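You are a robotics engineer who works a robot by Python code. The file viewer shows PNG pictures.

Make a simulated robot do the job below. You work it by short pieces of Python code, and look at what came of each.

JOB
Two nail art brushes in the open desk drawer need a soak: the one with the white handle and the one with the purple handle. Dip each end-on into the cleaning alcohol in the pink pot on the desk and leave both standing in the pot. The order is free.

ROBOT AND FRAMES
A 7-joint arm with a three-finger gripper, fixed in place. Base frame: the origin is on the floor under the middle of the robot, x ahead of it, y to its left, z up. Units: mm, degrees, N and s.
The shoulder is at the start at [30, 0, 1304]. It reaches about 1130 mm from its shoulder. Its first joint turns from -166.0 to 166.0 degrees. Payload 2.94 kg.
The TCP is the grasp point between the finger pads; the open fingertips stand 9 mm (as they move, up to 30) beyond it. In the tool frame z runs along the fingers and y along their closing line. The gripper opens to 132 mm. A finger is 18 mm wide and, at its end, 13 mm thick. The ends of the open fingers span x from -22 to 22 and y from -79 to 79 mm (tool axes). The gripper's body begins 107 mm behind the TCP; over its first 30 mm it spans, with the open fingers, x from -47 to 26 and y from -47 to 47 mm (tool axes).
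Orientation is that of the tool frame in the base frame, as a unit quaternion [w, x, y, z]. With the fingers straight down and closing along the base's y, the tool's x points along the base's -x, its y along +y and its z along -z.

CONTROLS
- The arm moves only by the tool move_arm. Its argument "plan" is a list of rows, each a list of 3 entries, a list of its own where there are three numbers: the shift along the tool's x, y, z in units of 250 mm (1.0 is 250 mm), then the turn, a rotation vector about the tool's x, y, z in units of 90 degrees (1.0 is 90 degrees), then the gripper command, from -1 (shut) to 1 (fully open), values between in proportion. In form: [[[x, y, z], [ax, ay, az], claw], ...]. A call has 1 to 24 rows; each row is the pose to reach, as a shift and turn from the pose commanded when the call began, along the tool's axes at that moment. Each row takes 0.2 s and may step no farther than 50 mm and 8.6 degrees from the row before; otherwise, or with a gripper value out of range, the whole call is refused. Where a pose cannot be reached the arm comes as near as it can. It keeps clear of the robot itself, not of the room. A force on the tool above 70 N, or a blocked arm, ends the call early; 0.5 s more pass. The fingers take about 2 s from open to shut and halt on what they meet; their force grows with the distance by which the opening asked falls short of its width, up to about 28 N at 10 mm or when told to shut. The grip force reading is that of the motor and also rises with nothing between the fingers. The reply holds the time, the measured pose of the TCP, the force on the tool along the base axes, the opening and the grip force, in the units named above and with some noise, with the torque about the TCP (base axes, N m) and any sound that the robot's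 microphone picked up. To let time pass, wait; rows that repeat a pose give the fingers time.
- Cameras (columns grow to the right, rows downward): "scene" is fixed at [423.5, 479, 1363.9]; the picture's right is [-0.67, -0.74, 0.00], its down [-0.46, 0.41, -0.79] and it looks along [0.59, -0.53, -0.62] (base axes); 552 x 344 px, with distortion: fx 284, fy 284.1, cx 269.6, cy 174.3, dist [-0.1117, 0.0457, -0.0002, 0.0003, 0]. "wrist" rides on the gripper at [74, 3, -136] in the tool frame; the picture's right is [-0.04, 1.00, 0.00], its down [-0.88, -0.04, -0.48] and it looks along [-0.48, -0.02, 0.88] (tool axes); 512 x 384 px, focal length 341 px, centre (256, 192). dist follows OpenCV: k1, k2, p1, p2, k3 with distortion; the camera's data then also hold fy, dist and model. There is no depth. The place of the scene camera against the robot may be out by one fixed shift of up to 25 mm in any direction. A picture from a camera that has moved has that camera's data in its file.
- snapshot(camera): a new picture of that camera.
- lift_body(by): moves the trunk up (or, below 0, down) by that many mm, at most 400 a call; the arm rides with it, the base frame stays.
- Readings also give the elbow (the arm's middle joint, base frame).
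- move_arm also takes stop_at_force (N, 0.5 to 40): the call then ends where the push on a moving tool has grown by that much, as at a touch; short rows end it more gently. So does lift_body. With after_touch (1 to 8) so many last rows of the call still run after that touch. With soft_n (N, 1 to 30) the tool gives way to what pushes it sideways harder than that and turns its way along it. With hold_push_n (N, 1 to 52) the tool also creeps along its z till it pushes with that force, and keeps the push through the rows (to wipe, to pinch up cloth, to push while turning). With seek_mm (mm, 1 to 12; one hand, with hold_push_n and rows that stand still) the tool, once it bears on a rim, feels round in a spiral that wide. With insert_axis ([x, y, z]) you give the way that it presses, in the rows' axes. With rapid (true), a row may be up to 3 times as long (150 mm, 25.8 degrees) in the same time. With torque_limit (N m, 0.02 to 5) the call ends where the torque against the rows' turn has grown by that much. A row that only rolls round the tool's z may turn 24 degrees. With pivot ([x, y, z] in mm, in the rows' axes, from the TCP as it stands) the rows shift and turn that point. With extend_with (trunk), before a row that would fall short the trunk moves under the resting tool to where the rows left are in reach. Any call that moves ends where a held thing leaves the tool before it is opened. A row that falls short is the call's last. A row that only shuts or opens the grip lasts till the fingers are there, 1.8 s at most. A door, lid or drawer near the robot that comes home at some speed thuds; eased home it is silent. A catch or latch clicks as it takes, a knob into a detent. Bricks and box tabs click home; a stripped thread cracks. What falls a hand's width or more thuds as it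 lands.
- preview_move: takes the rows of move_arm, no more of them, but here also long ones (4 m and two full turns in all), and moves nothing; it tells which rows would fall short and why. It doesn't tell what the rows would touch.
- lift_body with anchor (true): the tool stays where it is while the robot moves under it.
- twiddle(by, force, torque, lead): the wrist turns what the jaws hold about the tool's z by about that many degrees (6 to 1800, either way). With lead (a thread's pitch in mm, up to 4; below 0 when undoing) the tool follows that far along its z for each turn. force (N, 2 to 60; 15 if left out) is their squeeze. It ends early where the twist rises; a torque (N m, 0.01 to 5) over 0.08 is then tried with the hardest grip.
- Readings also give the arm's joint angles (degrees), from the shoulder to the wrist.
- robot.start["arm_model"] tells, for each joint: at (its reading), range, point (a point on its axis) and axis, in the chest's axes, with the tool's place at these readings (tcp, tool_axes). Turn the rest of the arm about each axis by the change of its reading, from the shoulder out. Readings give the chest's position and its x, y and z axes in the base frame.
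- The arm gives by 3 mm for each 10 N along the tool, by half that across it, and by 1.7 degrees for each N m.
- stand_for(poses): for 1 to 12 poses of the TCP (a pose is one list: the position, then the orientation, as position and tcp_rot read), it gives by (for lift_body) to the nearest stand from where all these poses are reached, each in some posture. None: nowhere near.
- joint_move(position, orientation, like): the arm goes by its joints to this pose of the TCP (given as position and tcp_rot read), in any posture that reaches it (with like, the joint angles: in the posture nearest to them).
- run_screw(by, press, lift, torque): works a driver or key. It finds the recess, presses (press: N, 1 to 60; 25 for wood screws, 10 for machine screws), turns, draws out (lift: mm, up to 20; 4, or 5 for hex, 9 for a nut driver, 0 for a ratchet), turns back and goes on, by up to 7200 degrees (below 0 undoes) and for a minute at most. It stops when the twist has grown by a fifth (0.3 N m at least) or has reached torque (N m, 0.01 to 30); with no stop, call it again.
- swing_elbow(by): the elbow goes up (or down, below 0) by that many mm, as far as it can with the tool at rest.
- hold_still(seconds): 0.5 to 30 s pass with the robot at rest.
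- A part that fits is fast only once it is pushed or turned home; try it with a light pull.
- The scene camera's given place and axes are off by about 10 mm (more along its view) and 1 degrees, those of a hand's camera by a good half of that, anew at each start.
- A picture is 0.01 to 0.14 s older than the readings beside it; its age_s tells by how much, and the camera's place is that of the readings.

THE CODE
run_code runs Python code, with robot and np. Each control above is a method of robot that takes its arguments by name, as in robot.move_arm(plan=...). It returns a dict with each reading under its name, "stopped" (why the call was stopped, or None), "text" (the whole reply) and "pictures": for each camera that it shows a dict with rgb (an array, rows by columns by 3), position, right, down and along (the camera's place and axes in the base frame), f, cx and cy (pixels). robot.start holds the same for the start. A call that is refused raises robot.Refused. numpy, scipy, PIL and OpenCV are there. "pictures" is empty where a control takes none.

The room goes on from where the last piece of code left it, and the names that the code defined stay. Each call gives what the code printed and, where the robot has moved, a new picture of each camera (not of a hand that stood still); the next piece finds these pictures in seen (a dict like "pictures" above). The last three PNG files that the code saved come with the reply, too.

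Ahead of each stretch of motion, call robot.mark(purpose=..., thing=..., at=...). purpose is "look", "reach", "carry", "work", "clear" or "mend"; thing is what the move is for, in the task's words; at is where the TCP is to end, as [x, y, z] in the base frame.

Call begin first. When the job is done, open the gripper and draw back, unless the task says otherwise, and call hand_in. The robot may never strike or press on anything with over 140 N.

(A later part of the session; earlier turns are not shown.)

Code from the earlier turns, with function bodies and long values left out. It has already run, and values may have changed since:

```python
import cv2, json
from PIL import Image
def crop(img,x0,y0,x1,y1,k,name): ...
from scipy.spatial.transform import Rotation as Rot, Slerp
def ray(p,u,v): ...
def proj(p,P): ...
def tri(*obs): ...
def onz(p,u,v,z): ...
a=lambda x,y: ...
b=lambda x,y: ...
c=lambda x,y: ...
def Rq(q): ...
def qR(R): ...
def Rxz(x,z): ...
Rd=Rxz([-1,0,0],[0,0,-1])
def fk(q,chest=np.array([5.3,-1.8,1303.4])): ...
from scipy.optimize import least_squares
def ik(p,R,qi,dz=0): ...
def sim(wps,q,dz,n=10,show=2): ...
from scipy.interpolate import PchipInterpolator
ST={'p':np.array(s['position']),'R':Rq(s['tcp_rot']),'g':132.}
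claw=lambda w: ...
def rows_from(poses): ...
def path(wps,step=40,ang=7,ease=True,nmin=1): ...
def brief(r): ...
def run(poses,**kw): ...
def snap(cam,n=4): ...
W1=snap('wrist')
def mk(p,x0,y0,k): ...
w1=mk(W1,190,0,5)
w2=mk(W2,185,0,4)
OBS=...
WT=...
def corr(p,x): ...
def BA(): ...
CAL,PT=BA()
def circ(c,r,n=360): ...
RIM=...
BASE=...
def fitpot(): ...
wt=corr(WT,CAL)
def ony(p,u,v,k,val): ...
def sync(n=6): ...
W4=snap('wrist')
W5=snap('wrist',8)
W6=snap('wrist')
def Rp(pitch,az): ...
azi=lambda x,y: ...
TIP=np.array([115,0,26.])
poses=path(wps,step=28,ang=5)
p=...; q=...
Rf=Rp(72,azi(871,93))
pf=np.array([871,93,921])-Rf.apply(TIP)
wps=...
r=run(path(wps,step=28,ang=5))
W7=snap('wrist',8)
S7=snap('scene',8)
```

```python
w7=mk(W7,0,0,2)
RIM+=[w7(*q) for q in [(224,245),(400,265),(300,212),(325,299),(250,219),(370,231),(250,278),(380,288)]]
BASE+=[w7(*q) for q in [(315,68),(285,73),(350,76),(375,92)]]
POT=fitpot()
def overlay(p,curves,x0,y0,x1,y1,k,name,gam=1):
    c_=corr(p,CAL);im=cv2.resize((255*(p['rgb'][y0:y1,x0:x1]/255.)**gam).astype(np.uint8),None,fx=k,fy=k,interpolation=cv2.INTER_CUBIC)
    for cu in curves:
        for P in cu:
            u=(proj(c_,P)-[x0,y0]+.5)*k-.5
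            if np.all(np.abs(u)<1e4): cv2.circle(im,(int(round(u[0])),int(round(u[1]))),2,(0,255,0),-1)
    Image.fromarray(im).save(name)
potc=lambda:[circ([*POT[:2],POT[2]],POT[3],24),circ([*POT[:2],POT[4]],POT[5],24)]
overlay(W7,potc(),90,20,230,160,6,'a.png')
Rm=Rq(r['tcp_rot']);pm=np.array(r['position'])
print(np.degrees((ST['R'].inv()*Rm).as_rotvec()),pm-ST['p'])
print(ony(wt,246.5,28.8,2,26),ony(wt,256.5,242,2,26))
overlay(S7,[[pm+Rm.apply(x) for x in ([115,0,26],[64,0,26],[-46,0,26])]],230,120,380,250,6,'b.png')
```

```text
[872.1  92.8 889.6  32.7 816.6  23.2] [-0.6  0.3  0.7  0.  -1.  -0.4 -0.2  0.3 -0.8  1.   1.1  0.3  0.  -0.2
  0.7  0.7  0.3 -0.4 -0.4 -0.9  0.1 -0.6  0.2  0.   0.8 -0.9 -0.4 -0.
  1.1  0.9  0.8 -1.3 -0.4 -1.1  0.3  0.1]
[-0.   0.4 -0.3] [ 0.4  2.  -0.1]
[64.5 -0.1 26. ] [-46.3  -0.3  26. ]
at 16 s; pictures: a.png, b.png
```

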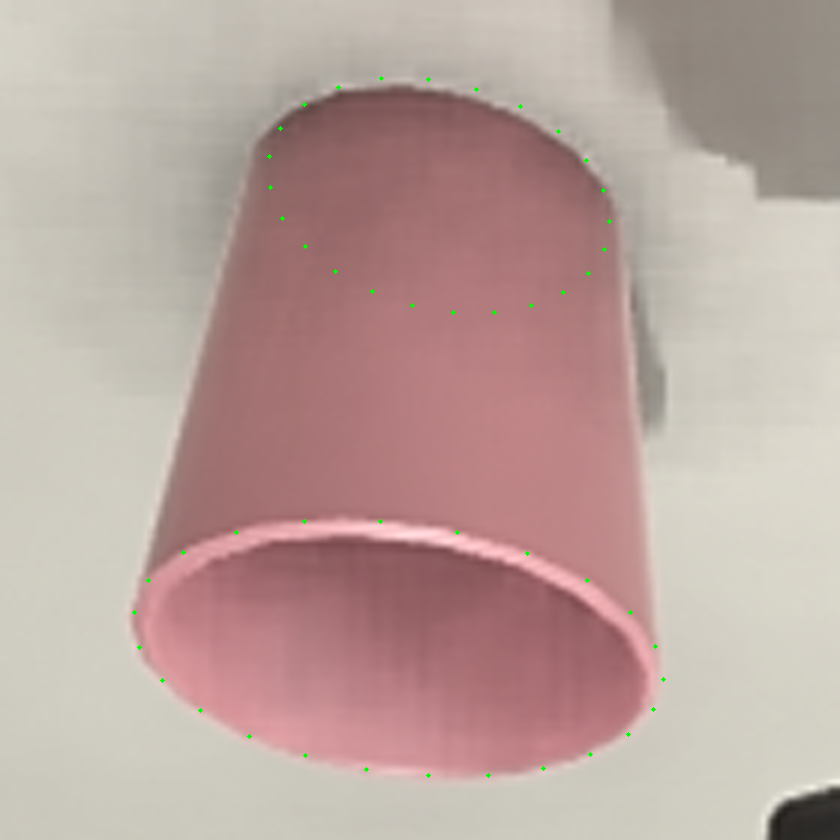

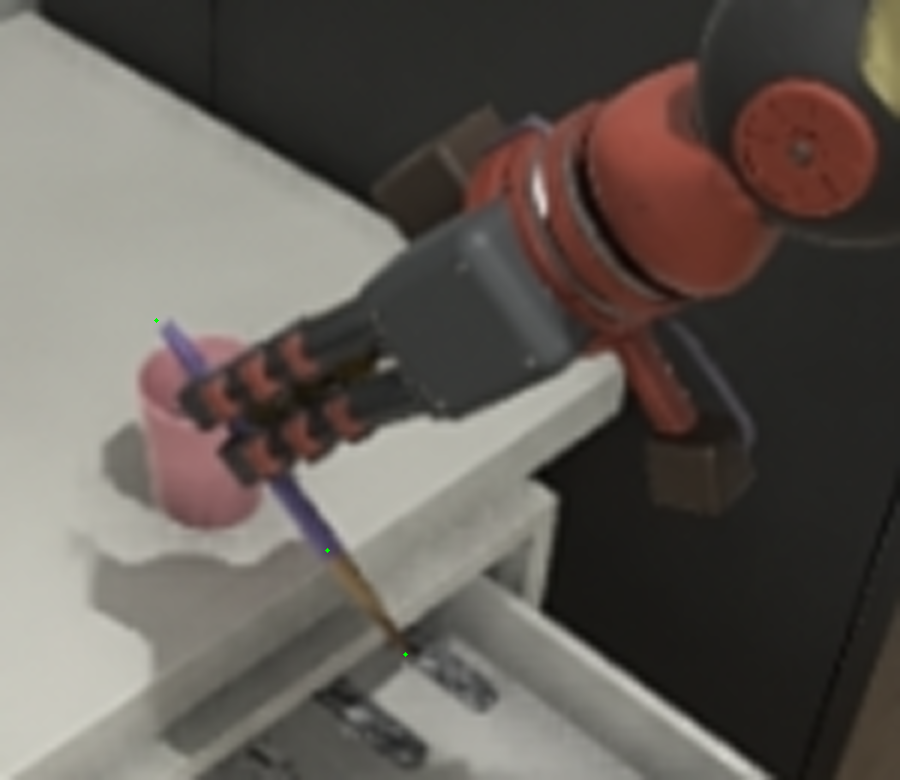

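```python
def attip(tip,R,g,T=None): return (np.array(tip,float)-R.apply(TIP if T is None else T),R,g)
Rf=Rp(74,azi(875,97))
wps=[attip([815,108,922],Rp(65,azi(815,108)),1),attip([868,97,920],Rf,1),attip([877,96.5,897],Rf,1)]
poses=path(wps,step=20,ang=4)
for p,R,g in poses: print(p,p+R.apply(TIP))
r=run(poses)
S8=snap('scene',8);Rm=Rq(r['tcp_rot']);pm=np.array(r['position']);print('tip',pm+Rm.apply(TIP))
overlay(S8,[[pm+Rm.apply(x) for x in ([115,0,26],[64,0,26],[-46,0,26])]],220,100,360,230,7,'b.png')
```

```text
[774.9 144.9 983.4] [712.8 132.7 883.9]
[785.2 138.7 999. ] [729.2 128.1 895.7]
[ 796.1  132.6 1012.5] [746.5 123.6 905.9]
[ 807.5  126.6 1023.5] [764.5 119.3 913.9]
[ 819.5  120.8 1031.5] [783.3 114.9 919.5]
[ 831.8  115.  1036.2] [802.5 110.7 922.1]
[ 844.8  109.1 1037.3] [822.6 106.1 921.6]
[ 860.2  102.3 1037.6] [845.3 100.4 920.7]
[ 873.4   97.9 1037.7] [865.7  97.  920.1]
[ 881.1   97.3 1026.3] [874.4  96.6 908.6]
[ 883.7   97.3 1014.7] [877.   96.5 897. ]
{'stopped': None, 't': 18.6, 'position': [883.8, 97.6, 1015.1], 'tcp_rot': [0.599, -0.046, 0.799, 0.034], 'wrist_force': [0.1, -0.3, -0.2], 'wrist_torque': [0.01, 0.03, 0.02], 'gripper_width': 8.8, 'grasp_force': 28.3, 'joint angles': [-6.5, 28.0, 37.1, 79.8, 0.0, -39.1, -0.1], 'trunk travel left (down, up)': [-220.0, 320.0]}
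["joints allow a turn about the tool's z of: [170.0, -170.0]"]
tip [876.6  96.7 897.4]
at 19 s; pictures: scene, wrist, b.png
```

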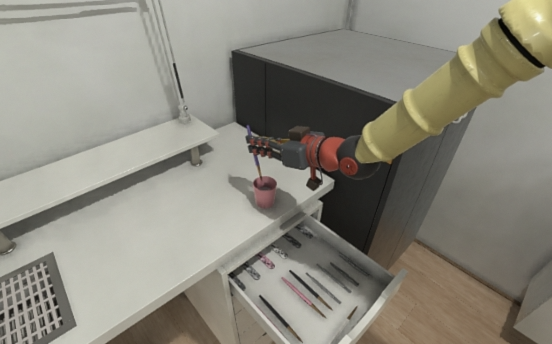

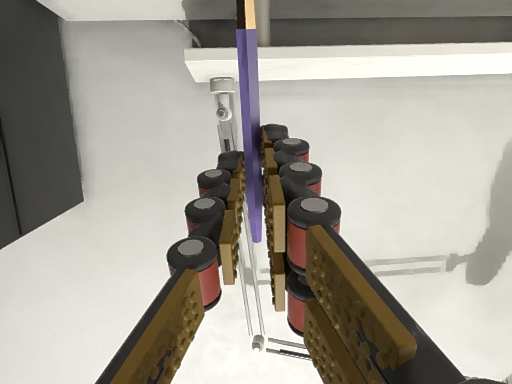

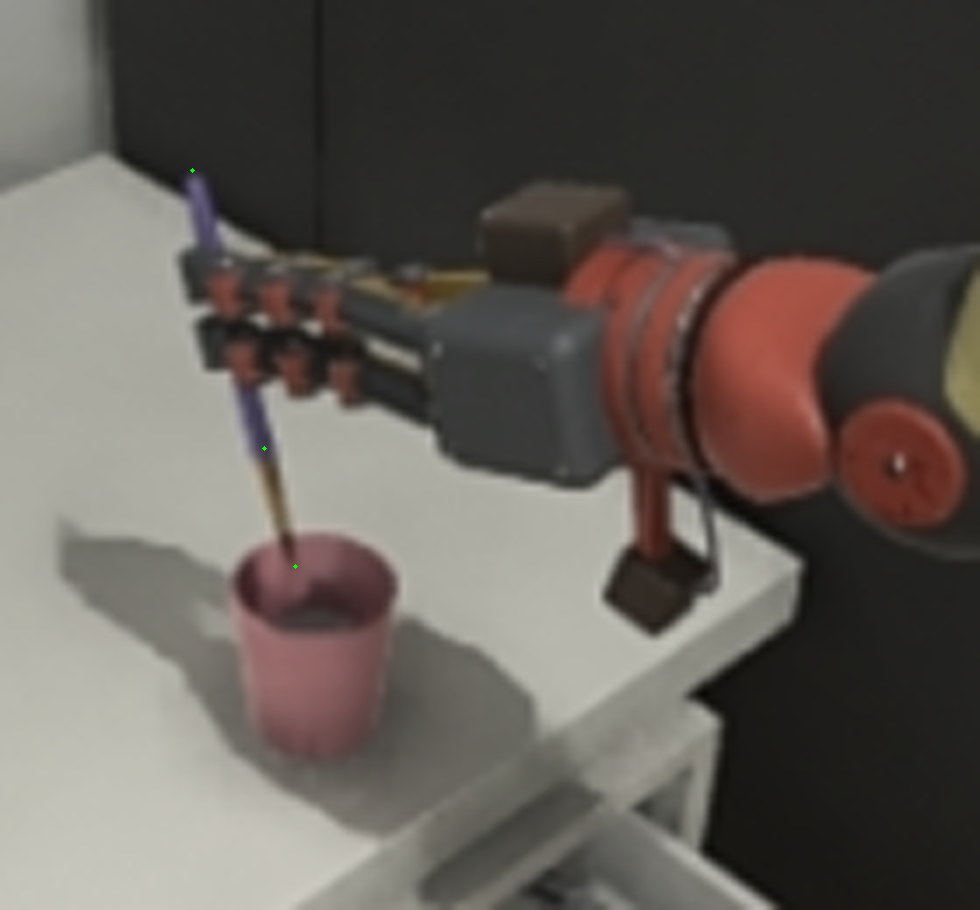

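```python
Rg=Rp(72,azi(875,97))
poses=path([attip([874,97,860],Rf,1),attip([871,97,829],Rg,1)],step=10,ease=False)+[attip([871,97,z],Rg,1) for z in (826.5,824.5,823,821.5,820)]
r=run(poses,stop_at_force=2.0)
S9=snap('scene',8);Rm=Rq(r['tcp_rot']);pm=np.array(r['position']);print('tip',pm+Rm.apply(TIP))
overlay(S9,[[pm+Rm.apply(x) for x in ([115,0,26],[64,0,26],[-46,0,26])]]+potc(),220,120,360,250,7,'b.png')
```

```text
{'stopped': "stopped in row 10: the force on the tool changed by as much as was asked; the commanded pose now lies on the row's line, as far along as the tool got", 't': 22.4, 'position': [882.9, 100.3, 941.8], 'tcp_rot': [0.587, -0.046, 0.808, 0.032], 'wrist_force': [-1.0, 0.3, 1.2], 'wrist_torque': [-0.02, 0.02, -0.01], 'gripper_width': 8.8, 'grasp_force': 27.9, 'joint angles': [-6.7, 34.5, 38.7, 76.5, 0.2, -42.0, -0.2], 'trunk travel left (down, up)': [-220.0, 320.0]}
["joints allow a turn about the tool's z of: [170.0, -170.0]", "stopped in row 10: the force on the tool changed by as much as was asked; the commanded pose now lies on the row's line, as far along as the tool got"]
tip [872.2  98.8 824.4]
at 22 s; pictures: scene, wrist, b.png
```

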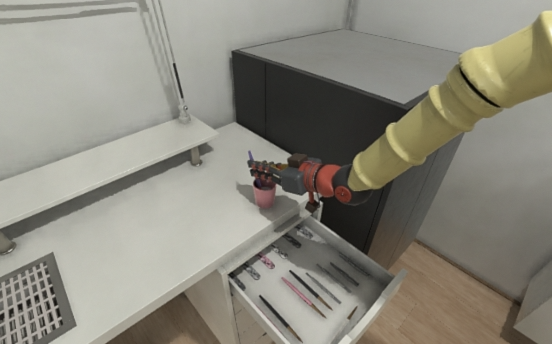

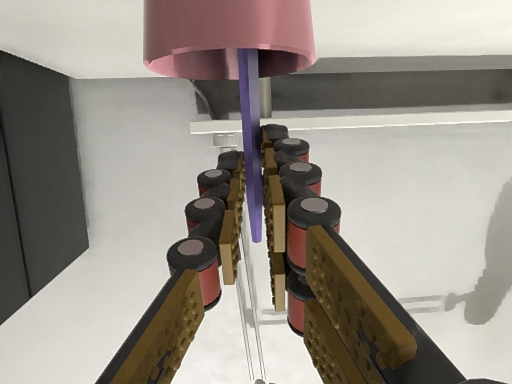

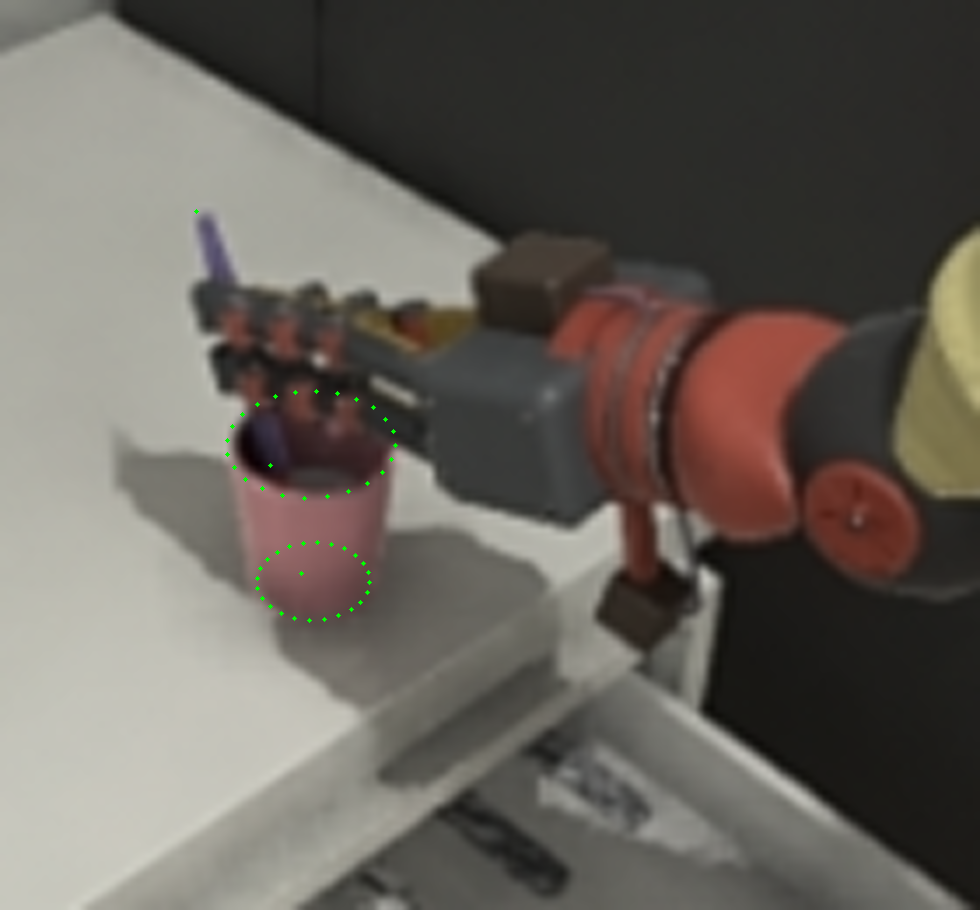

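```python
ST['p']=attip([871.3,97.6,824],Rg,1)[0];ST['R']=Rg
p=ST['p'].copy();back=p+Rg.apply([0,0,-90])
robot.mark(purpose='clear',thing='brush with the purple handle',at=back.round().tolist())
poses=[(p,Rg,30)]+[(p+Rg.apply([0,0,-d]),Rg,30) for d in (8,25,48,72,90)]
r=run(poses)
W10=snap('wrist',8);S10=snap('scene',8);crop(W10['rgb'],100,0,400,260,3,'a.png');overlay(S10,potc(),225,130,315,220,10,'b.png')
fa=mk(W1,60,160,10);fb=mk(W1,380,120,7)
for q in [(490,120),(420,113),(335,112),(260,135),(182,155),(130,250),(40,335)]: print('single',ony(wt,*fa(*q)[1:],0,9))
for q in [(165,92),(215,82),(300,82),(395,98),(430,165),(500,210)]: print('pair',ony(wt,*fb(*q)[1:],0,22))
for q in [(618,296),(644,347),(682,425),(577,262),(527,262)]: print('closed pair',ony(wt,*w7(*q)[1:],0,21))
for q in [(394,358),(370,420),(334,508),(436,318),(484,318)]: print('closed single',ony(wt,*w7(*q)[1:],0,8))
```

```text
{'stopped': None, 't': 24.7, 'position': [796.1, 90.5, 972.8], 'tcp_rot': [0.586, -0.047, 0.808, 0.032], 'wrist_force': [1.0, 0.4, 0.5], 'wrist_torque': [-0.03, 0.02, -0.02], 'gripper_width': 30.0, 'grasp_force': 0.0, 'joint angles': [-6.8, 21.8, 43.9, 90.1, 0.4, -48.0, -0.3], 'trunk travel left (down, up)': [-220.0, 320.0]}
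["joints allow a turn about the tool's z of: [170.0, -170.0]"]
single [  9.  -65.9   9. ]
single [  9.  -69.6  10.2]
single [  9.  -73.8  10.7]
single [  9.  -76.3   8.4]
single [  9.  -79.    6.5]
single [  9.  -76.8  -3.2]
single [  9.  -76.9 -10.8]
pair [22.  65.7  8.3]
pair [22.  69.4  9.8]
pair [22.  74.3  9.1]
pair [22.  78.5  5.5]
pair [22.  75.1 -5.9]
pair [ 22.   75.4 -12.9]
closed pair [21.  23.5 -2.4]
closed pair [ 21.   24.4 -27. ]
closed pair [ 21.   25.1 -52.6]
closed pair [21.  17.2 20.5]
closed pair [21.   5.6 22.1]
closed single [  8.  -24.2  -0.2]
closed single [  8.  -24.9 -26.1]
closed single [  8.  -25.8 -51.5]
closed single [  8.  -17.1  21.5]
closed single [ 8.  -5.3 20.2]
at 25 s; pictures: scene, wrist, a.png, b.png
```

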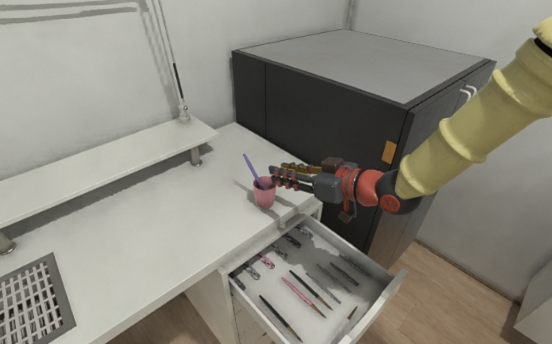

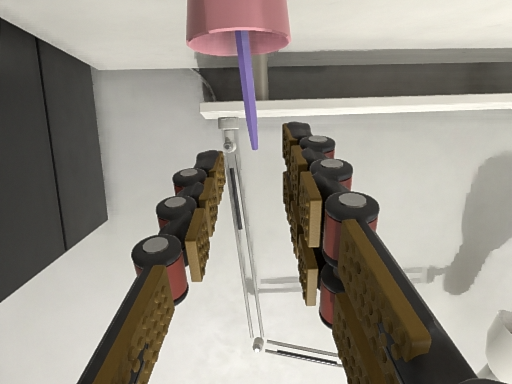

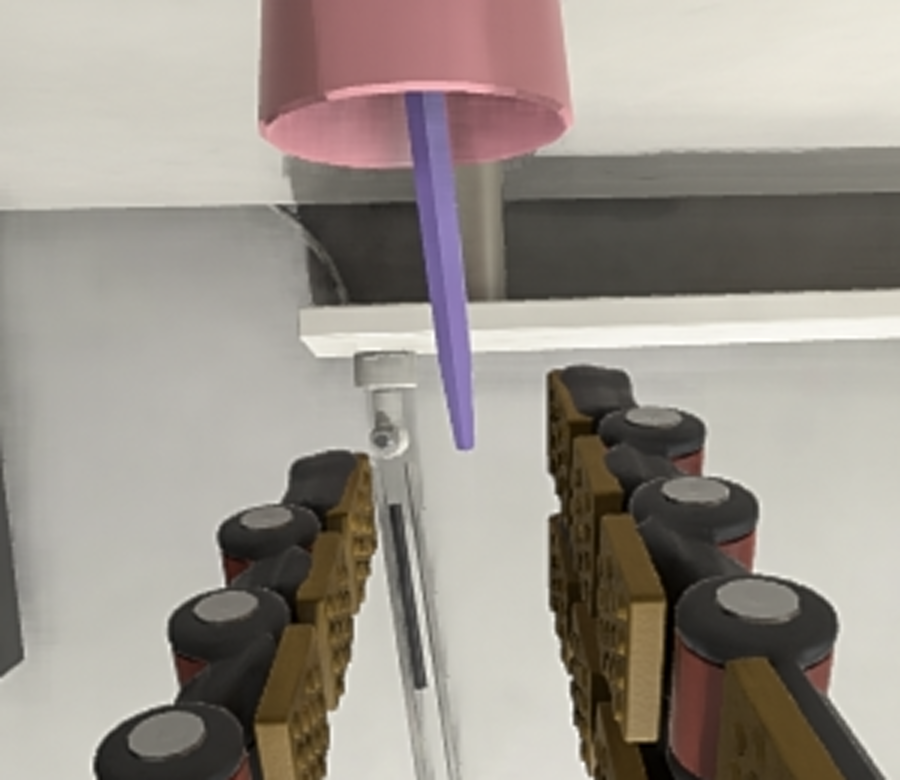

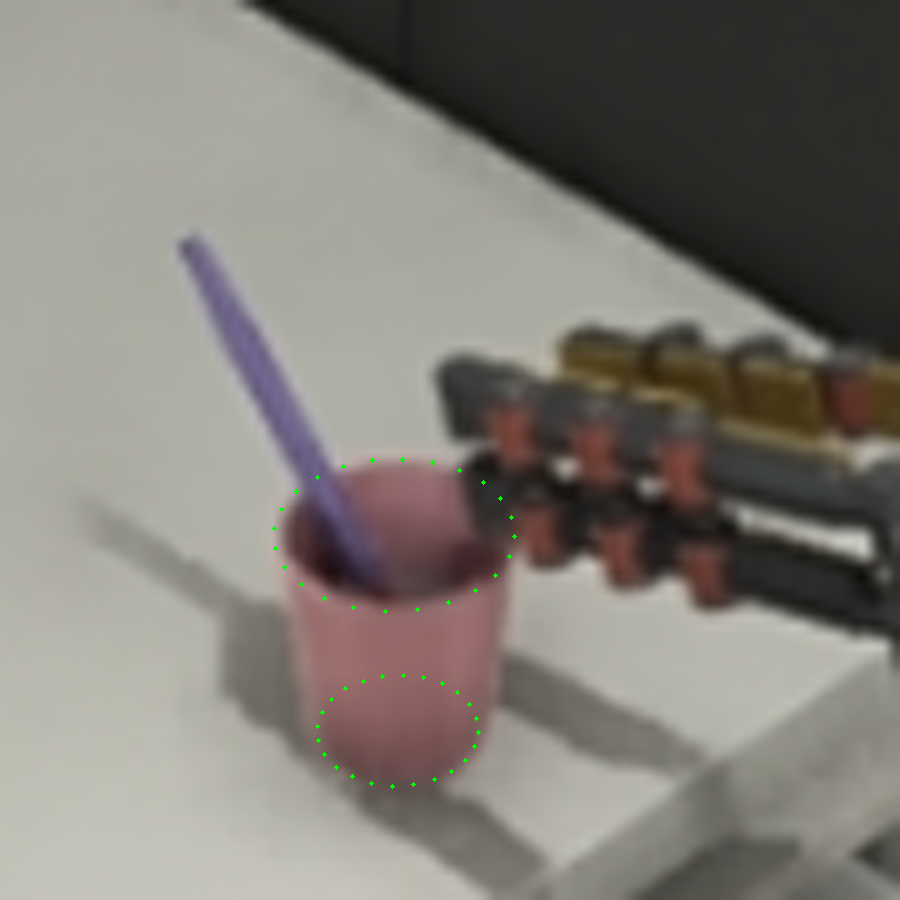

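```python
def tric(*obs): return tri(*[(corr(p,CAL),u,v) for p,u,v in obs])
w10=mk(W10,100,0,3);s10=mk(S10,225,130,10)
E,e=tric(w10(465,448),s10(187,238));print('end',E,e)
def plane(o1,o2):
    c_=corr(o1[0],CAL);n=np.cross(ray(c_,*o1[1:])[1],ray(c_,*o2[1:])[1]);return n/np.linalg.norm(n)
d=np.cross(plane(w10(465,448),w10(424,95)),plane(s10(187,238),s10(372,580)));d/=np.linalg.norm(d);d*=np.sign(d[2])
print('dir',d.round(3).tolist(),'lean',np.degrees(np.arccos(d[2])),'tip',E-161*d,'at rim',E-d*(E[2]-890)/d[2])
PURP=(E-161*d,E)
# white brush, at the level of the others
for n in('white tip','white ferr','white end'): print(n,[onz(corr(p,CAL),u,v,678.3) for p,u,v in OBS[n]])
for n in('front in R','notch L in','front in L'): print(n,[onz(corr(p,CAL),u,v,762) for p,u,v in OBS[n]])
ax=np.array([15.2,-158.8,0]);ax/=np.linalg.norm(ax)
def RW(al,ax=ax):
    R=Rxz(ax,[0,0,-1]);return R*Rot.from_euler('x',-al,degrees=True)
print(RW(14).as_matrix().round(2).tolist())
G=np.array([521.2,181.2,678.3])
Ra=RW(14);pre=G+Ra.apply([0,0,-26-95])+[6,0,0]
wps=[([735,110,965],Rp(50,azi(735,110)),26),([650,145,920],Rp(22,azi(650,145))*Rot.from_euler('z',-30,degrees=True),20),([575,182,850],RW(8),18),(pre,Ra,18)]
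poses=path(wps,step=35,ang=7.5);print(len(poses))
q=np.array(r['joint angles'])
for p,R,g in poses:
    q,e=ik(p,R,q,-148);print(p,'cam',p+R.apply([90,3,-130]),q,round(e,1))
print(robot.preview_move(plan=rows_from(poses+[(G+Ra.apply([0,0,-28]),Ra,18),(G+[12,0,26],RW(0),18)]))['text'])
```

```text
end [939.4 106.2 958.7] [0.5, 0.5]
dir [0.539, 0.12, 0.834] lean 33.49085204326886 tip [852.7  86.9 824.4] at rim [895.1  96.3 890. ]
white tip [array([531.7,  75.8, 678.3]), array([531.6,  72.5, 678.3]), array([532.7,  74.1, 678.3]), array([530.1,  73.8, 678.3])]
white ferr [array([526.9, 120.6, 678.3]), array([527. , 123.5, 678.3]), array([528.2, 123.2, 678.3]), array([525.8, 122.3, 678.3])]
white end [array([517.6, 233.6, 678.3]), array([515. , 232.3, 678.3])]
front in R [array([496.3, -46.6, 762. ]), array([496.4, -45.4, 762. ]), array([497.3, -44.7, 762. ]), array([495.7, -45.4, 762. ])]
notch L in [array([495.8, 193.7, 762. ]), array([497. , 194.5, 762. ]), array([495.2, 193.8, 762. ])]
front in L [array([497.5, 294.5, 762. ]), array([495.1, 293.2, 762. ])]
[[0.1, -0.97, -0.24], [-1.0, -0.09, -0.02], [0.0, 0.24, -0.97]]
20
[785.9  92.7 969.1] cam [632.7  77.  933.2] [ -7.1  21.5  43.   90.7   0.2 -43.4  -0. ] 0.0
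[764.5  99.7 968. ] cam [608.3  81.6 951.7] [ -7.8  18.4  41.2  93.8   0.2 -34.4  -0.1] 0.0
[744.9 106.4 966.2] cam [588.1  86.2 969.8] [ -8.5  16.4  39.1  95.7   0.1 -25.   -0. ] 0.0
[727.6 112.8 963.7] cam [572.9  86.3 983.7] [ -9.   15.2  37.4  96.8  -2.3 -17.2  -0.1] 0.0
[711.4 119.  958.7] cam [561.3  81.5 991.3] [ -9.3  14.9  35.8  97.8  -8.2 -11.9   0.4] 0.0
[696.3 125.1 951.6] cam [552.3  77.9 997. ] [ -9.8  16.7  31.6 100.2 -17.1  -7.4   4.1] 0.0
[682.1 131.  943. ] cam [ 545.9   75.6 1001.3] [-10.6  23.8  18.6 107.4 -30.3  -4.2  12.3] 0.0
[668.8 136.6 933.7] cam [ 542.    74.5 1005. ] [-11.5  38.   -8.1 121.1 -81.9  -1.6  59.1] 0.5
[656.5 142.  924.7] cam [ 540.4   75.  1008.6] [ -12.2   39.7  -10.4  120.9 -164.    -5.3  136.4] 3.3
[645.3 147.2 916.7] cam [ 541.4   73.9 1010.7] [ -12.3   40.4  -10.5  120.  -164.    -9.6  130.8] 8.5
[635.1 152.6 909.8] cam [ 545.1   70.9 1010.9] [ -12.5   41.2  -10.5  118.8 -164.   -13.8  125. ] 7.5
[625.9 158.1 903.5] cam [ 551.    69.7 1011.1] [ -12.7   42.   -10.5  117.4 -164.   -18.   119.1] 8.4
[617.2 163.5 897.2] cam [ 558.4   70.4 1010.7] [ -13.    43.1  -10.5  115.9 -164.   -22.1  113.3] 11.1
[608.8 168.6 890.4] cam [ 566.8   72.7 1008.9] [ -13.2   44.3  -10.5  114.4 -164.   -25.9  107.5] 15.6
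[600.5 173.3 882.6] cam [ 575.8   76.6 1005.2] [ -13.5   45.7  -10.5  112.9 -164.   -29.4  101.8] 21.6
[591.9 177.2 873. ] cam [584.6  81.8 998.9] [ -13.8   47.3  -10.5  111.6 -164.   -32.5   96.2] 29.0
[582.8 180.3 861.3] cam [592.9  88.1 989.4] [ -14.1   49.   -10.5  110.6 -164.   -35.    90.6] 37.7
[572.9 182.3 846.3] cam [598.1  94.3 975.2] [ -14.5   51.1  -10.5  109.6 -164.   -37.    86.3] 45.3
[562.  183.6 814.4] cam [595.1  96.4 942.1] [ -14.9   55.   -10.5  107.8 -164.   -38.4   86.8] 43.7
[556.3 184.  795.7] cam [593.3  97.1 922.6] [ -15.1   57.4  -10.5  106.6 -164.   -39.    87.1] 42.7
would fall short: row 10, 11, 12, 13, 14, 15, 16, 17, 18, 19, 20, 21, 22 (row 10: joint 5 at its end (1 is at the shoulder); short by 15.0 mm and 7.0 degrees; another posture of the arm reaches the last pose; with extend_with the robot looks for a place from which the rows are in reach)
at 25 s; pictures: scene, wrist
```

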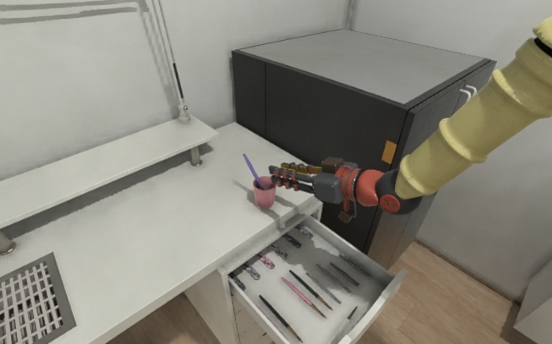

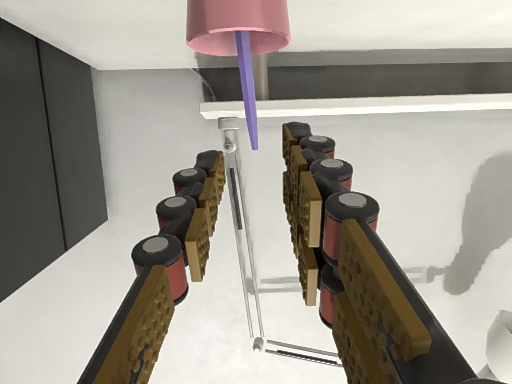

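```python
def decomp(p,R):
    M=Rp(0,azi(p[0],p[1])).inv()*R
    return M.as_euler('YXZ',degrees=True)*[-1,1,1]   # pitch, side, roll
def comp(p,e): return Rp(0,azi(p[0],p[1]))*Rot.from_euler('YXZ',np.array(e)*[-1,1,1],degrees=True)
def path2(wps,step=35,ang=7):
    wps=[(ST['p'],ST['R'],ST['g'])]+list(wps)
    V=np.array([np.r_[p,decomp(p,R) if isinstance(R,Rot) else R,g] for p,R,g in wps])
    T=np.r_[0,np.cumsum([max(np.linalg.norm(d[:3])/step,np.linalg.norm(d[3:6])/ang) for d in np.diff(V,axis=0)])]
    F=PchipInterpolator(T,V);tt=np.linspace(0,T[-1],400);X=F(tt);Rs=[comp(x[:3],x[3:6]) for x in X]
    L=np.r_[0,np.cumsum([max(np.linalg.norm(X[i+1,:3]-X[i,:3])/step,np.degrees((Rs[i].inv()*Rs[i+1]).magnitude())/ang) for i in range(399)])]
    n=int(np.ceil(L[-1]))+1;w=np.ones(n);w[0]=w[-1]=.5
    X=F(np.interp(np.cumsum(w)/w.sum()*L[-1],L,tt))
    return [(x[:3],comp(x[:3],x[3:6]),float(x[6])) for x in X]
print(decomp(ST['p'],ST['R']),decomp(pre,Ra))
wps=[([735,110,962],(48,0,-12),26),([640,150,905],(12,0,-55),20),(pre,Ra,18)]
poses=path2(wps,step=35,ang=7.5);print(len(poses))
q=np.array(r['joint angles'])
for p,R,g in poses:
    q,e=ik(p,R,q,-148);print(p,'cam',p+R.apply([90,3,-130]),q,round(e,1))
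print(robot.preview_move(plan=rows_from(poses+[(G+Ra.apply([0,0,-28]),Ra,18),(G+[12,0,26],RW(0),18)]))['text'])
```

```text
[72.   0.1  0. ] [-13.6  -3.3 -76.6]
18
[788.3  91.9 969. ] cam [635.4  74.6 932.5] [ -7.   21.8  43.   90.4   0.1 -43.6  -1.2] 0.0
[771.2  97.4 967.7] cam [616.   73.7 949.3] [ -7.6  19.2  41.2  92.9   0.1 -35.1  -4. ] 0.0
[754.8 102.9 965.5] cam [599.6  72.5 965. ] [ -8.1  17.4  39.4  94.6  -0.  -26.8  -7.1] 0.0
[739.1 108.5 962.8] cam [586.4  70.9 979.4] [ -8.7  16.3  37.6  95.5  -0.1 -18.8 -10.7] 0.0
[724.7 114.  959.5] cam [576.7  68.7 992.1] [ -9.4  15.8  36.   95.9  -0.3 -11.5 -14.9] 0.0
[712.1 119.  955.2] cam [ 570.8   65.7 1002.1] [ -9.9  15.9  34.7  95.8  -0.7  -5.2 -19.4] 0.0
[700.9 123.7 949.9] cam [ 568.    62.5 1009.9] [-10.5  18.8  28.8  98.5  -5.8  -0.6 -19.7] 0.0
[690.4 128.2 943.7] cam [ 567.5   59.6 1015.7] [-11.   19.3  28.3  97.6   1.    4.5 -32. ] 0.0
[680.1 132.7 936.6] cam [ 568.7   57.5 1019.9] [-11.6  20.2  27.5  96.8   0.6   9.2 -37.2] 0.0
[669.6 137.4 928.6] cam [ 571.2   56.5 1022.4] [-12.2  21.3  26.8  95.9   0.4  13.7 -42.7] 0.0
[658.3 142.3 919.7] cam [ 574.5   57.  1023.2] [-12.8  22.6  26.1  94.9   0.3  18.2 -48. ] 0.0
[645.9 147.6 909.7] cam [ 578.1   59.3 1022.1] [-13.5  24.2  25.4  93.8   0.3  22.8 -53.1] 0.0
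[631.9 153.4 897.7] cam [ 581.5   63.6 1017.8] [-14.3  26.1  24.7  92.4   0.4  27.6 -58. ] 0.0
[616.6 159.6 880.7] cam [ 584.9   68.9 1006.3] [-15.   28.6  24.3  90.9   1.1  32.  -63.3] 0.0
[600.3 166.2 859.5] cam [588.   75.3 988.3] [-15.8  31.6  24.1  89.1   2.1  36.1 -68.6] 0.0
[583.2 173.1 835.2] cam [590.7  83.  964.9] [-16.6  35.1  23.9  87.    3.1  40.  -73.8] 0.0
[565.5 180.3 809.1] cam [592.7  92.  937.5] [-17.4  39.1  23.7  84.6   4.   43.8 -78.7] 0.0
[556.3 184.  795.7] cam [593.3  97.1 922.6] [-17.9  41.2  23.6  83.3   4.4  45.8 -81. ] 0.0
every row is in reach
at 25 s; pictures: scene, wrist
```

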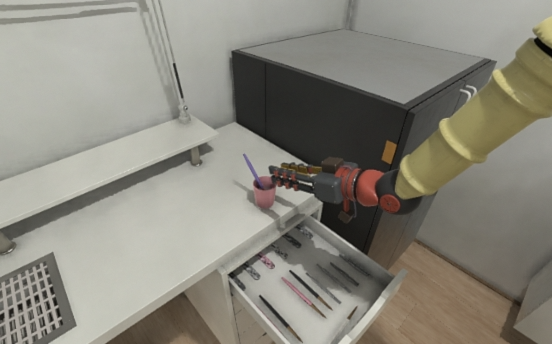

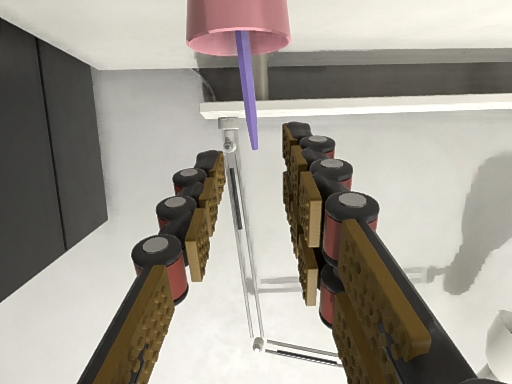

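```python
robot.mark(purpose='reach',thing='brush with the white handle',at=[530,182,706])
r=run(poses)
W11=snap('wrist',10);S11=snap('scene',8);crop(W11['rgb'],0,0,512,384,2,'a.png');crop(W11['rgb'],200,0,380,220,5,'b.png')
```

```text
{'stopped': None, 't': 28.8, 'position': [555.8, 183.4, 796.1], 'tcp_rot': [0.093, 0.736, -0.665, -0.083], 'wrist_force': [-0.7, -0.4, -0.4], 'wrist_torque': [0.0, 0.01, 0.01], 'gripper_width': 18.7, 'grasp_force': 0.0, 'joint angles': [-17.8, 37.8, 27.4, 82.3, 3.9, 46.2, -81.0], 'trunk travel left (down, up)': [-220.0, 320.0]}
["joints allow a turn about the tool's z of: [250.0, -90.0]"]
at 29 s; pictures: scene, wrist, a.png, b.png
```

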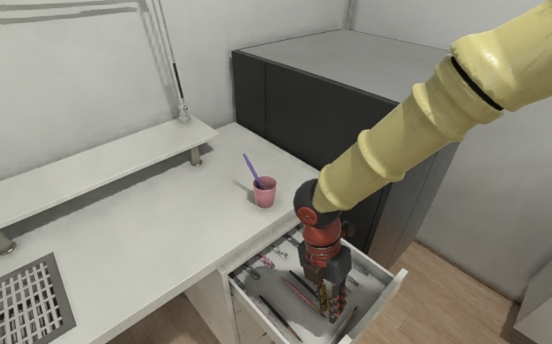

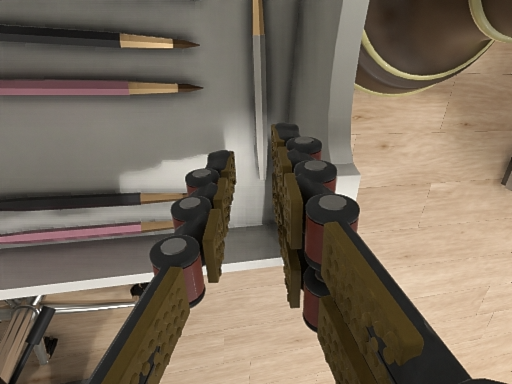

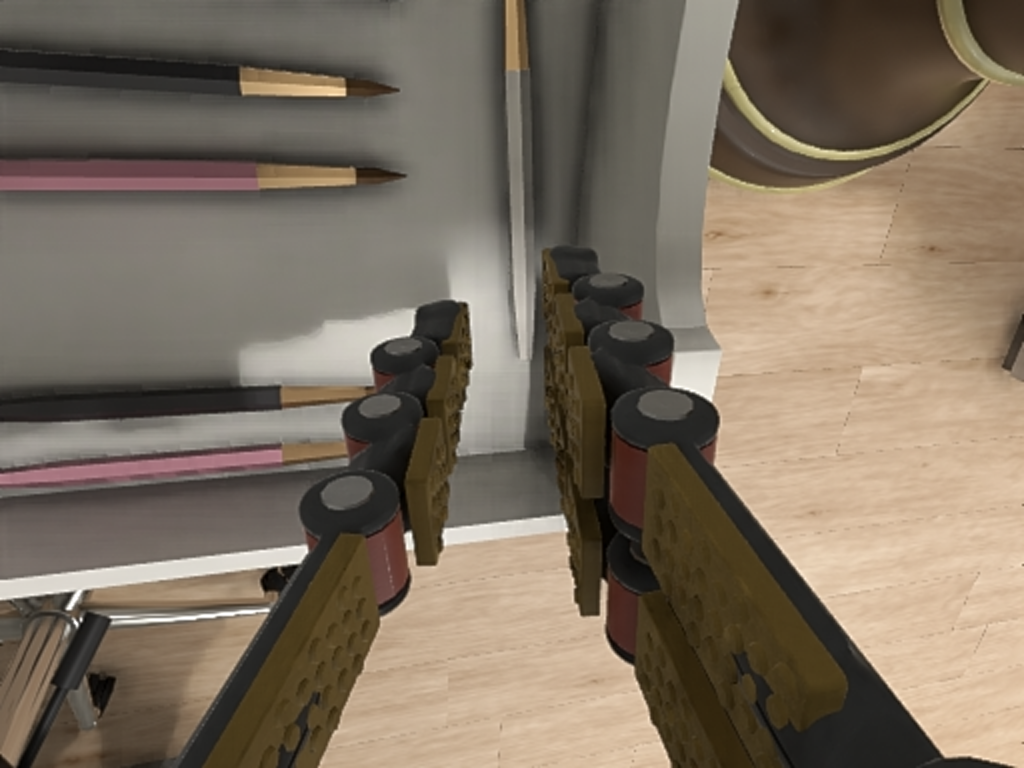

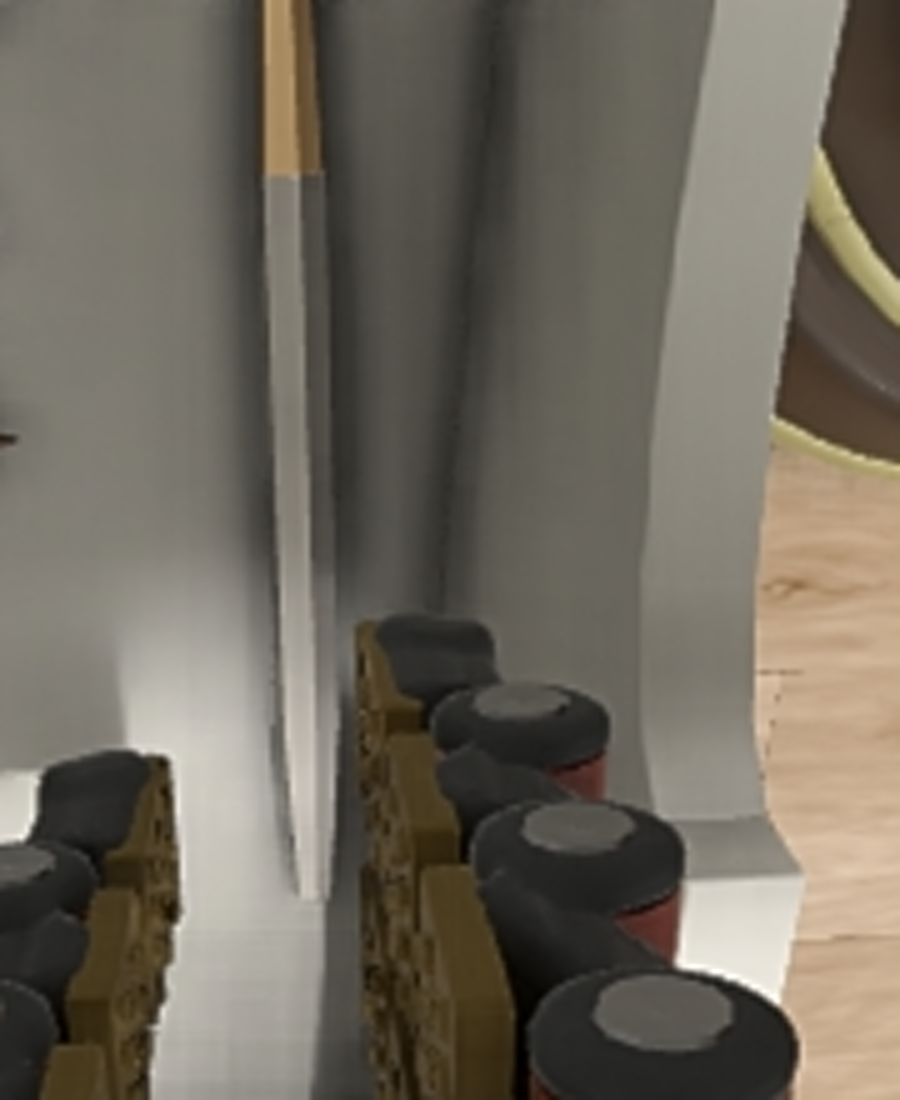

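```python
w11=mk(W11,200,0,5);w11f=mk(W11,0,0,2)
OBS['white ferr'].append(w11(294,177));OBS['white end'].append(w11(314,899));OBS['black tip'].append(w11f(400,90));OBS['black ferr'].append(w11f(241,80));OBS['pink ferr'].append(w11f(258,177));OBS['black2 ferr'].append(w11f(281,398));OBS['pink2 ferr'].append(w11f(283,455))
OBS['notch L in'].append(w11(681,878));OBS['notch L out']=[w11(803,874),w1(524,35),w2(514,18)]
CAL,PT=BA();wt=corr(WT,CAL);C=corr(W11,CAL)
for n in('white tip','white ferr','white end','notch L in','notch L out','black tip','pink ferr','purple ferr'): print(n,PT[n],onz(C,*OBS[n][-1][1:],PT[n][2]) if OBS[n][-1][0] is W11 else '')
for q_ in [(497,20),(470,280),(442,580)]: print('wall foot',onz(C,*w11(*q_)[1:],674.5))
for q_ in [(265,178),(324,177),(277,560),(335,560),(283,740),(338,740),(301,897),(328,897)]: print('brush edge',onz(C,*w11(*q_)[1:],678.3))
def tool_of(p):
    Mc=np.c_[p['right'],p['down'],p['along']];Mt=np.c_[WT['right'],WT['down'],WT['along']]
    R=Rot.from_matrix(Mc@np.linalg.inv(Mt));return p['position']-R.apply(WT['position']),R
pt_,Rt_=tool_of(W11);print(pt_,ST['p'],np.degrees((ST['R'].inv()*Rt_).as_rotvec()))
print([tool_of(w)[0] for w in (W4,W5,W6)])
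print(np.array([robot.snapshot(camera='wrist')['pictures']['wrist']['position'] for i in range(4)]))
```

```text
cost 25.200115695338 256 wrist [-0.13, 0.73, 3.35, 0.49, 0.28, 0.03] scene [3.71, -8.11, -13.22, 0.39, 0.04, 0.03]
white tip [530.2  73.7 678. ] 
white ferr [525.8 122.6 680.8] [525.8 122.7 680.8]
white end [515.2 232.6 678.5] [514.9 232.7 678.5]
notch L in [495.2 193.9 761. ] [495.  193.9 761. ]
notch L out [480.  193.6 762.6] 
black tip [565.8 130.8 676.9] [565.3 130.8 676.9]
pink ferr [613.9 159.5 678.5] [613.4 159.6 678.5]
purple ferr [614.  188.2 677.9] 
wall foot [496.3 101.8 674.5]
wall foot [496.5 135.4 674.5]
wall foot [496.3 179.9 674.5]
brush edge [529.3 123.1 678.3]
brush edge [520.9 122.6 678.3]
brush edge [524.6 175.7 678.3]
brush edge [515.4 175.7 678.3]
brush edge [521.9 204.5 678.3]
brush edge [512.7 204.8 678.3]
brush edge [517.2 232.2 678.3]
brush edge [512.4 232.5 678.3]
[555.1 183.2 797.4] [556.3 184.  795.7] [-0.1  0.3 -0.3]
[array([678.6, 189.1, 713.3]), array([678. , 191.1, 702.7]), array([678.2, 191.6, 703. ])]
[[592.5 113.5 930.7]
 [592.5 113.5 930.7]
 [592.5 113.5 930.7]
 [592.5 113.5 930.7]]
at 29 s; pictures: none, as the robot has not moved
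```

```python
FLOOR=674.2
ST['p']=np.array([555.4,183.4,796.2]);ST['R']=Rot.concatenate([Rt_,Rq(r['tcp_rot'])]).mean()
nx=np.array([-ax[1],ax[0],0.])
B=np.array([519.9,179,678.3])      # handle axis at the grip
def wpose(al,off,h,w):
    # off: wall-side pad's tip edge from the handle axis (toward +x); h: lowest fingertip point over the floor
    R=RW(al);e=R.apply([0,w/2,28.5])
    low=min(R.apply([0,sg*(w/2+t),z])[2] for sg in(1,-1) for t,z in((0,28.5),(4,29.5),(8,29.5),(12.5,26)))
    p=B+nx*off-e;p[2]=FLOOR+h-low;return p,R,w
pA,RA,_=wpose(14,-6.3,0,18);print(pA)
def knuck(p,R,w): return [round((p+R.apply([-22,w/2+10,z]))[0]-10.5,1) for z in(-1,-26,-52)]+[round((p+R.apply([-22,w/2+13,26]))[0],1)]
print(knuck(pA,RA,18))
poses=path([(pA+RA.apply([0,-2,-50]),RA,18),(pA+RA.apply([0,0,-13]),RA,18)],step=20)
r=run(poses)
W12=snap('wrist',10);crop((255*(W12['rgb']/255.)**.7).astype(np.uint8),180,0,380,240,4,'b.png')
```

```text
[529.2 179.9 706.9]
[np.float64(498.5), np.float64(504.5), np.float64(510.8), np.float64(499.6)]
{'stopped': None, 't': 30.5, 'position': [531.6, 181.7, 721.3], 'tcp_rot': [0.089, 0.733, -0.669, -0.083], 'wrist_force': [-1.2, -0.2, -0.5], 'wrist_torque': [0.02, 0.0, -0.01], 'gripper_width': 18.7, 'grasp_force': 0.1, 'joint angles': [-18.2, 42.8, 30.9, 81.3, 5.2, 38.5, -81.4], 'trunk travel left (down, up)': [-220.0, 320.0]}
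["joints allow a turn about the tool's z of: [250.0, -90.0]"]
at 30 s; pictures: scene, wrist, b.png
```

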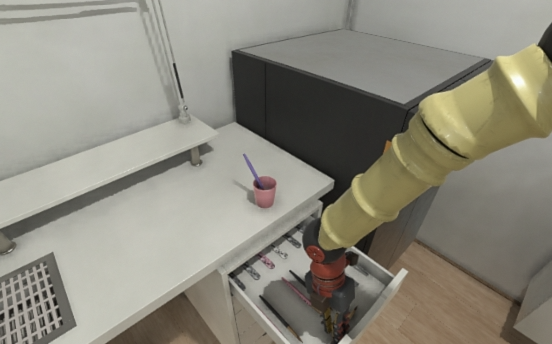

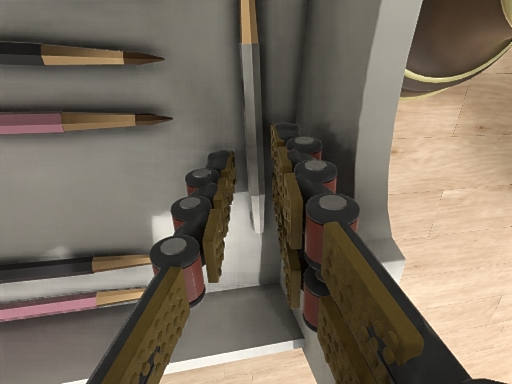

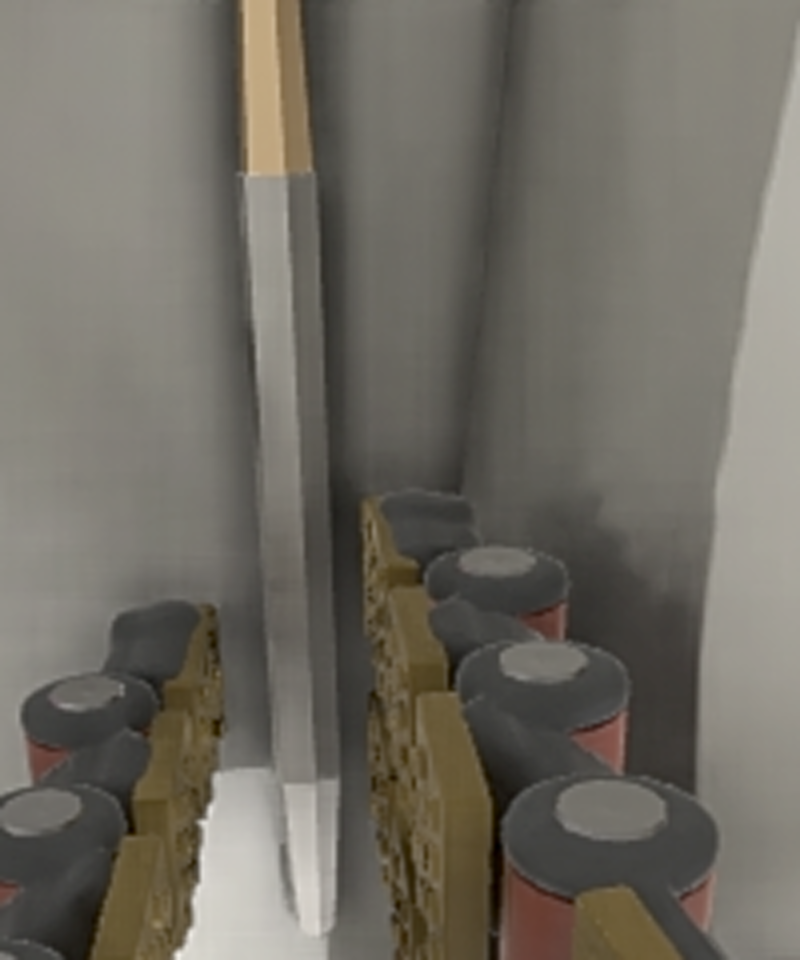

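```python
w12=mk(W12,180,0,4);C=corr(W12,CAL);pt_,Rt_=tool_of(W12);print(pt_,ST['p'],np.degrees((ST['R'].inv()*Rt_).as_rotvec()))
ob=[('white ferr',w12(280,175)[1:]),('white end',w12(316,935)[1:]),('black tip',(165,59.5)),('black ferr',(42,53.5)),('pink ferr',(62.5,121.5)),('black2 ferr',(92.5,264.5)),('pink2 ferr',(96,298.5)),('notch L out',(405,259))]
def fd(d):
    c_=dict(C);c_['position']=C['position']+d
    return np.concatenate([proj(c_,PT[n])-uv for n,uv in ob])
rr=least_squares(fd,np.zeros(3));print('shift',rr.x,rr.fun,'tcp',pt_+rr.x)
C['position']=C['position']+rr.x
for q_ in [(511,10),(487,240),(464,470)]: print('wall foot',onz(C,*w12(*q_)[1:],FLOOR))
for q_ in [(244,178),(317,175),(259,500),(332,500),(272,740),(338,740)]: print('brush edge',onz(C,*w12(*q_)[1:],678.3))
```

```text
[530.4 181.1 720.5] [532.3 180.2 719.6] [-0.  -0.   0.3]
shift [1.  0.4 0.9] [ 0.4 -0.3 -0.  -0.8 -0.9 -0.8  0.3  0.3 -0.2  0.8  0.2  1.1  0.7  1.7
 -0.3 -1.4] tcp [531.5 181.4 721.4]
wall foot [496.2 103.8 674.2]
wall foot [496.3 130.1 674.2]
wall foot [496.3 160.4 674.2]
brush edge [529.8 123.4 678.3]
brush edge [520.8 122.8 678.3]
brush edge [526.7 162.8 678.3]
brush edge [516.6 163.  678.3]
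brush edge [523.6 198.4 678.3]
brush edge [513.6 199.2 678.3]
at 30 s; pictures: none, as the robot has not moved
```

```python
ST['p']=np.array([531.4,181.3,721.0]);B=np.array([520.2,179.5,678.3])
pA,RA,_=wpose(14,-6.2,0,18)
poses=[(pA+RA.apply([0,0,-d]),RA,18) for d in (11,7.5,5,3.2,1.8,0.6,-0.4)]
r=run(poses,stop_at_force=2.0);print(pA)
W13=snap('wrist',8);crop((255*(W13['rgb']/255.)**.7).astype(np.uint8),180,0,380,260,4,'b.png');print(tool_of(W13)[0])
```

```text
{'stopped': "stopped in row 7: the force on the tool changed by as much as was asked; the commanded pose now lies on the row's line, as far along as the tool got", 't': 32.7, 'position': [531.1, 180.9, 705.7], 'tcp_rot': [0.089, 0.733, -0.669, -0.083], 'wrist_force': [-0.9, -0.5, 1.4], 'wrist_torque': [0.01, 0.0, 0.01], 'gripper_width': 18.7, 'grasp_force': 0.1, 'joint angles': [-18.1, 44.3, 31.2, 80.3, 5.3, 37.5, -81.6], 'trunk travel left (down, up)': [-219.0, 321.0]}
["joints allow a turn about the tool's z of: [250.0, -90.0]", "stopped in row 7: the force on the tool changed by as much as was asked; the commanded pose now lies on the row's line, as far along as the tool got"]
[529.6 180.4 706.9]
[530.7 181.  705.1]
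at 33 s; pictures: scene, wrist, b.png
```

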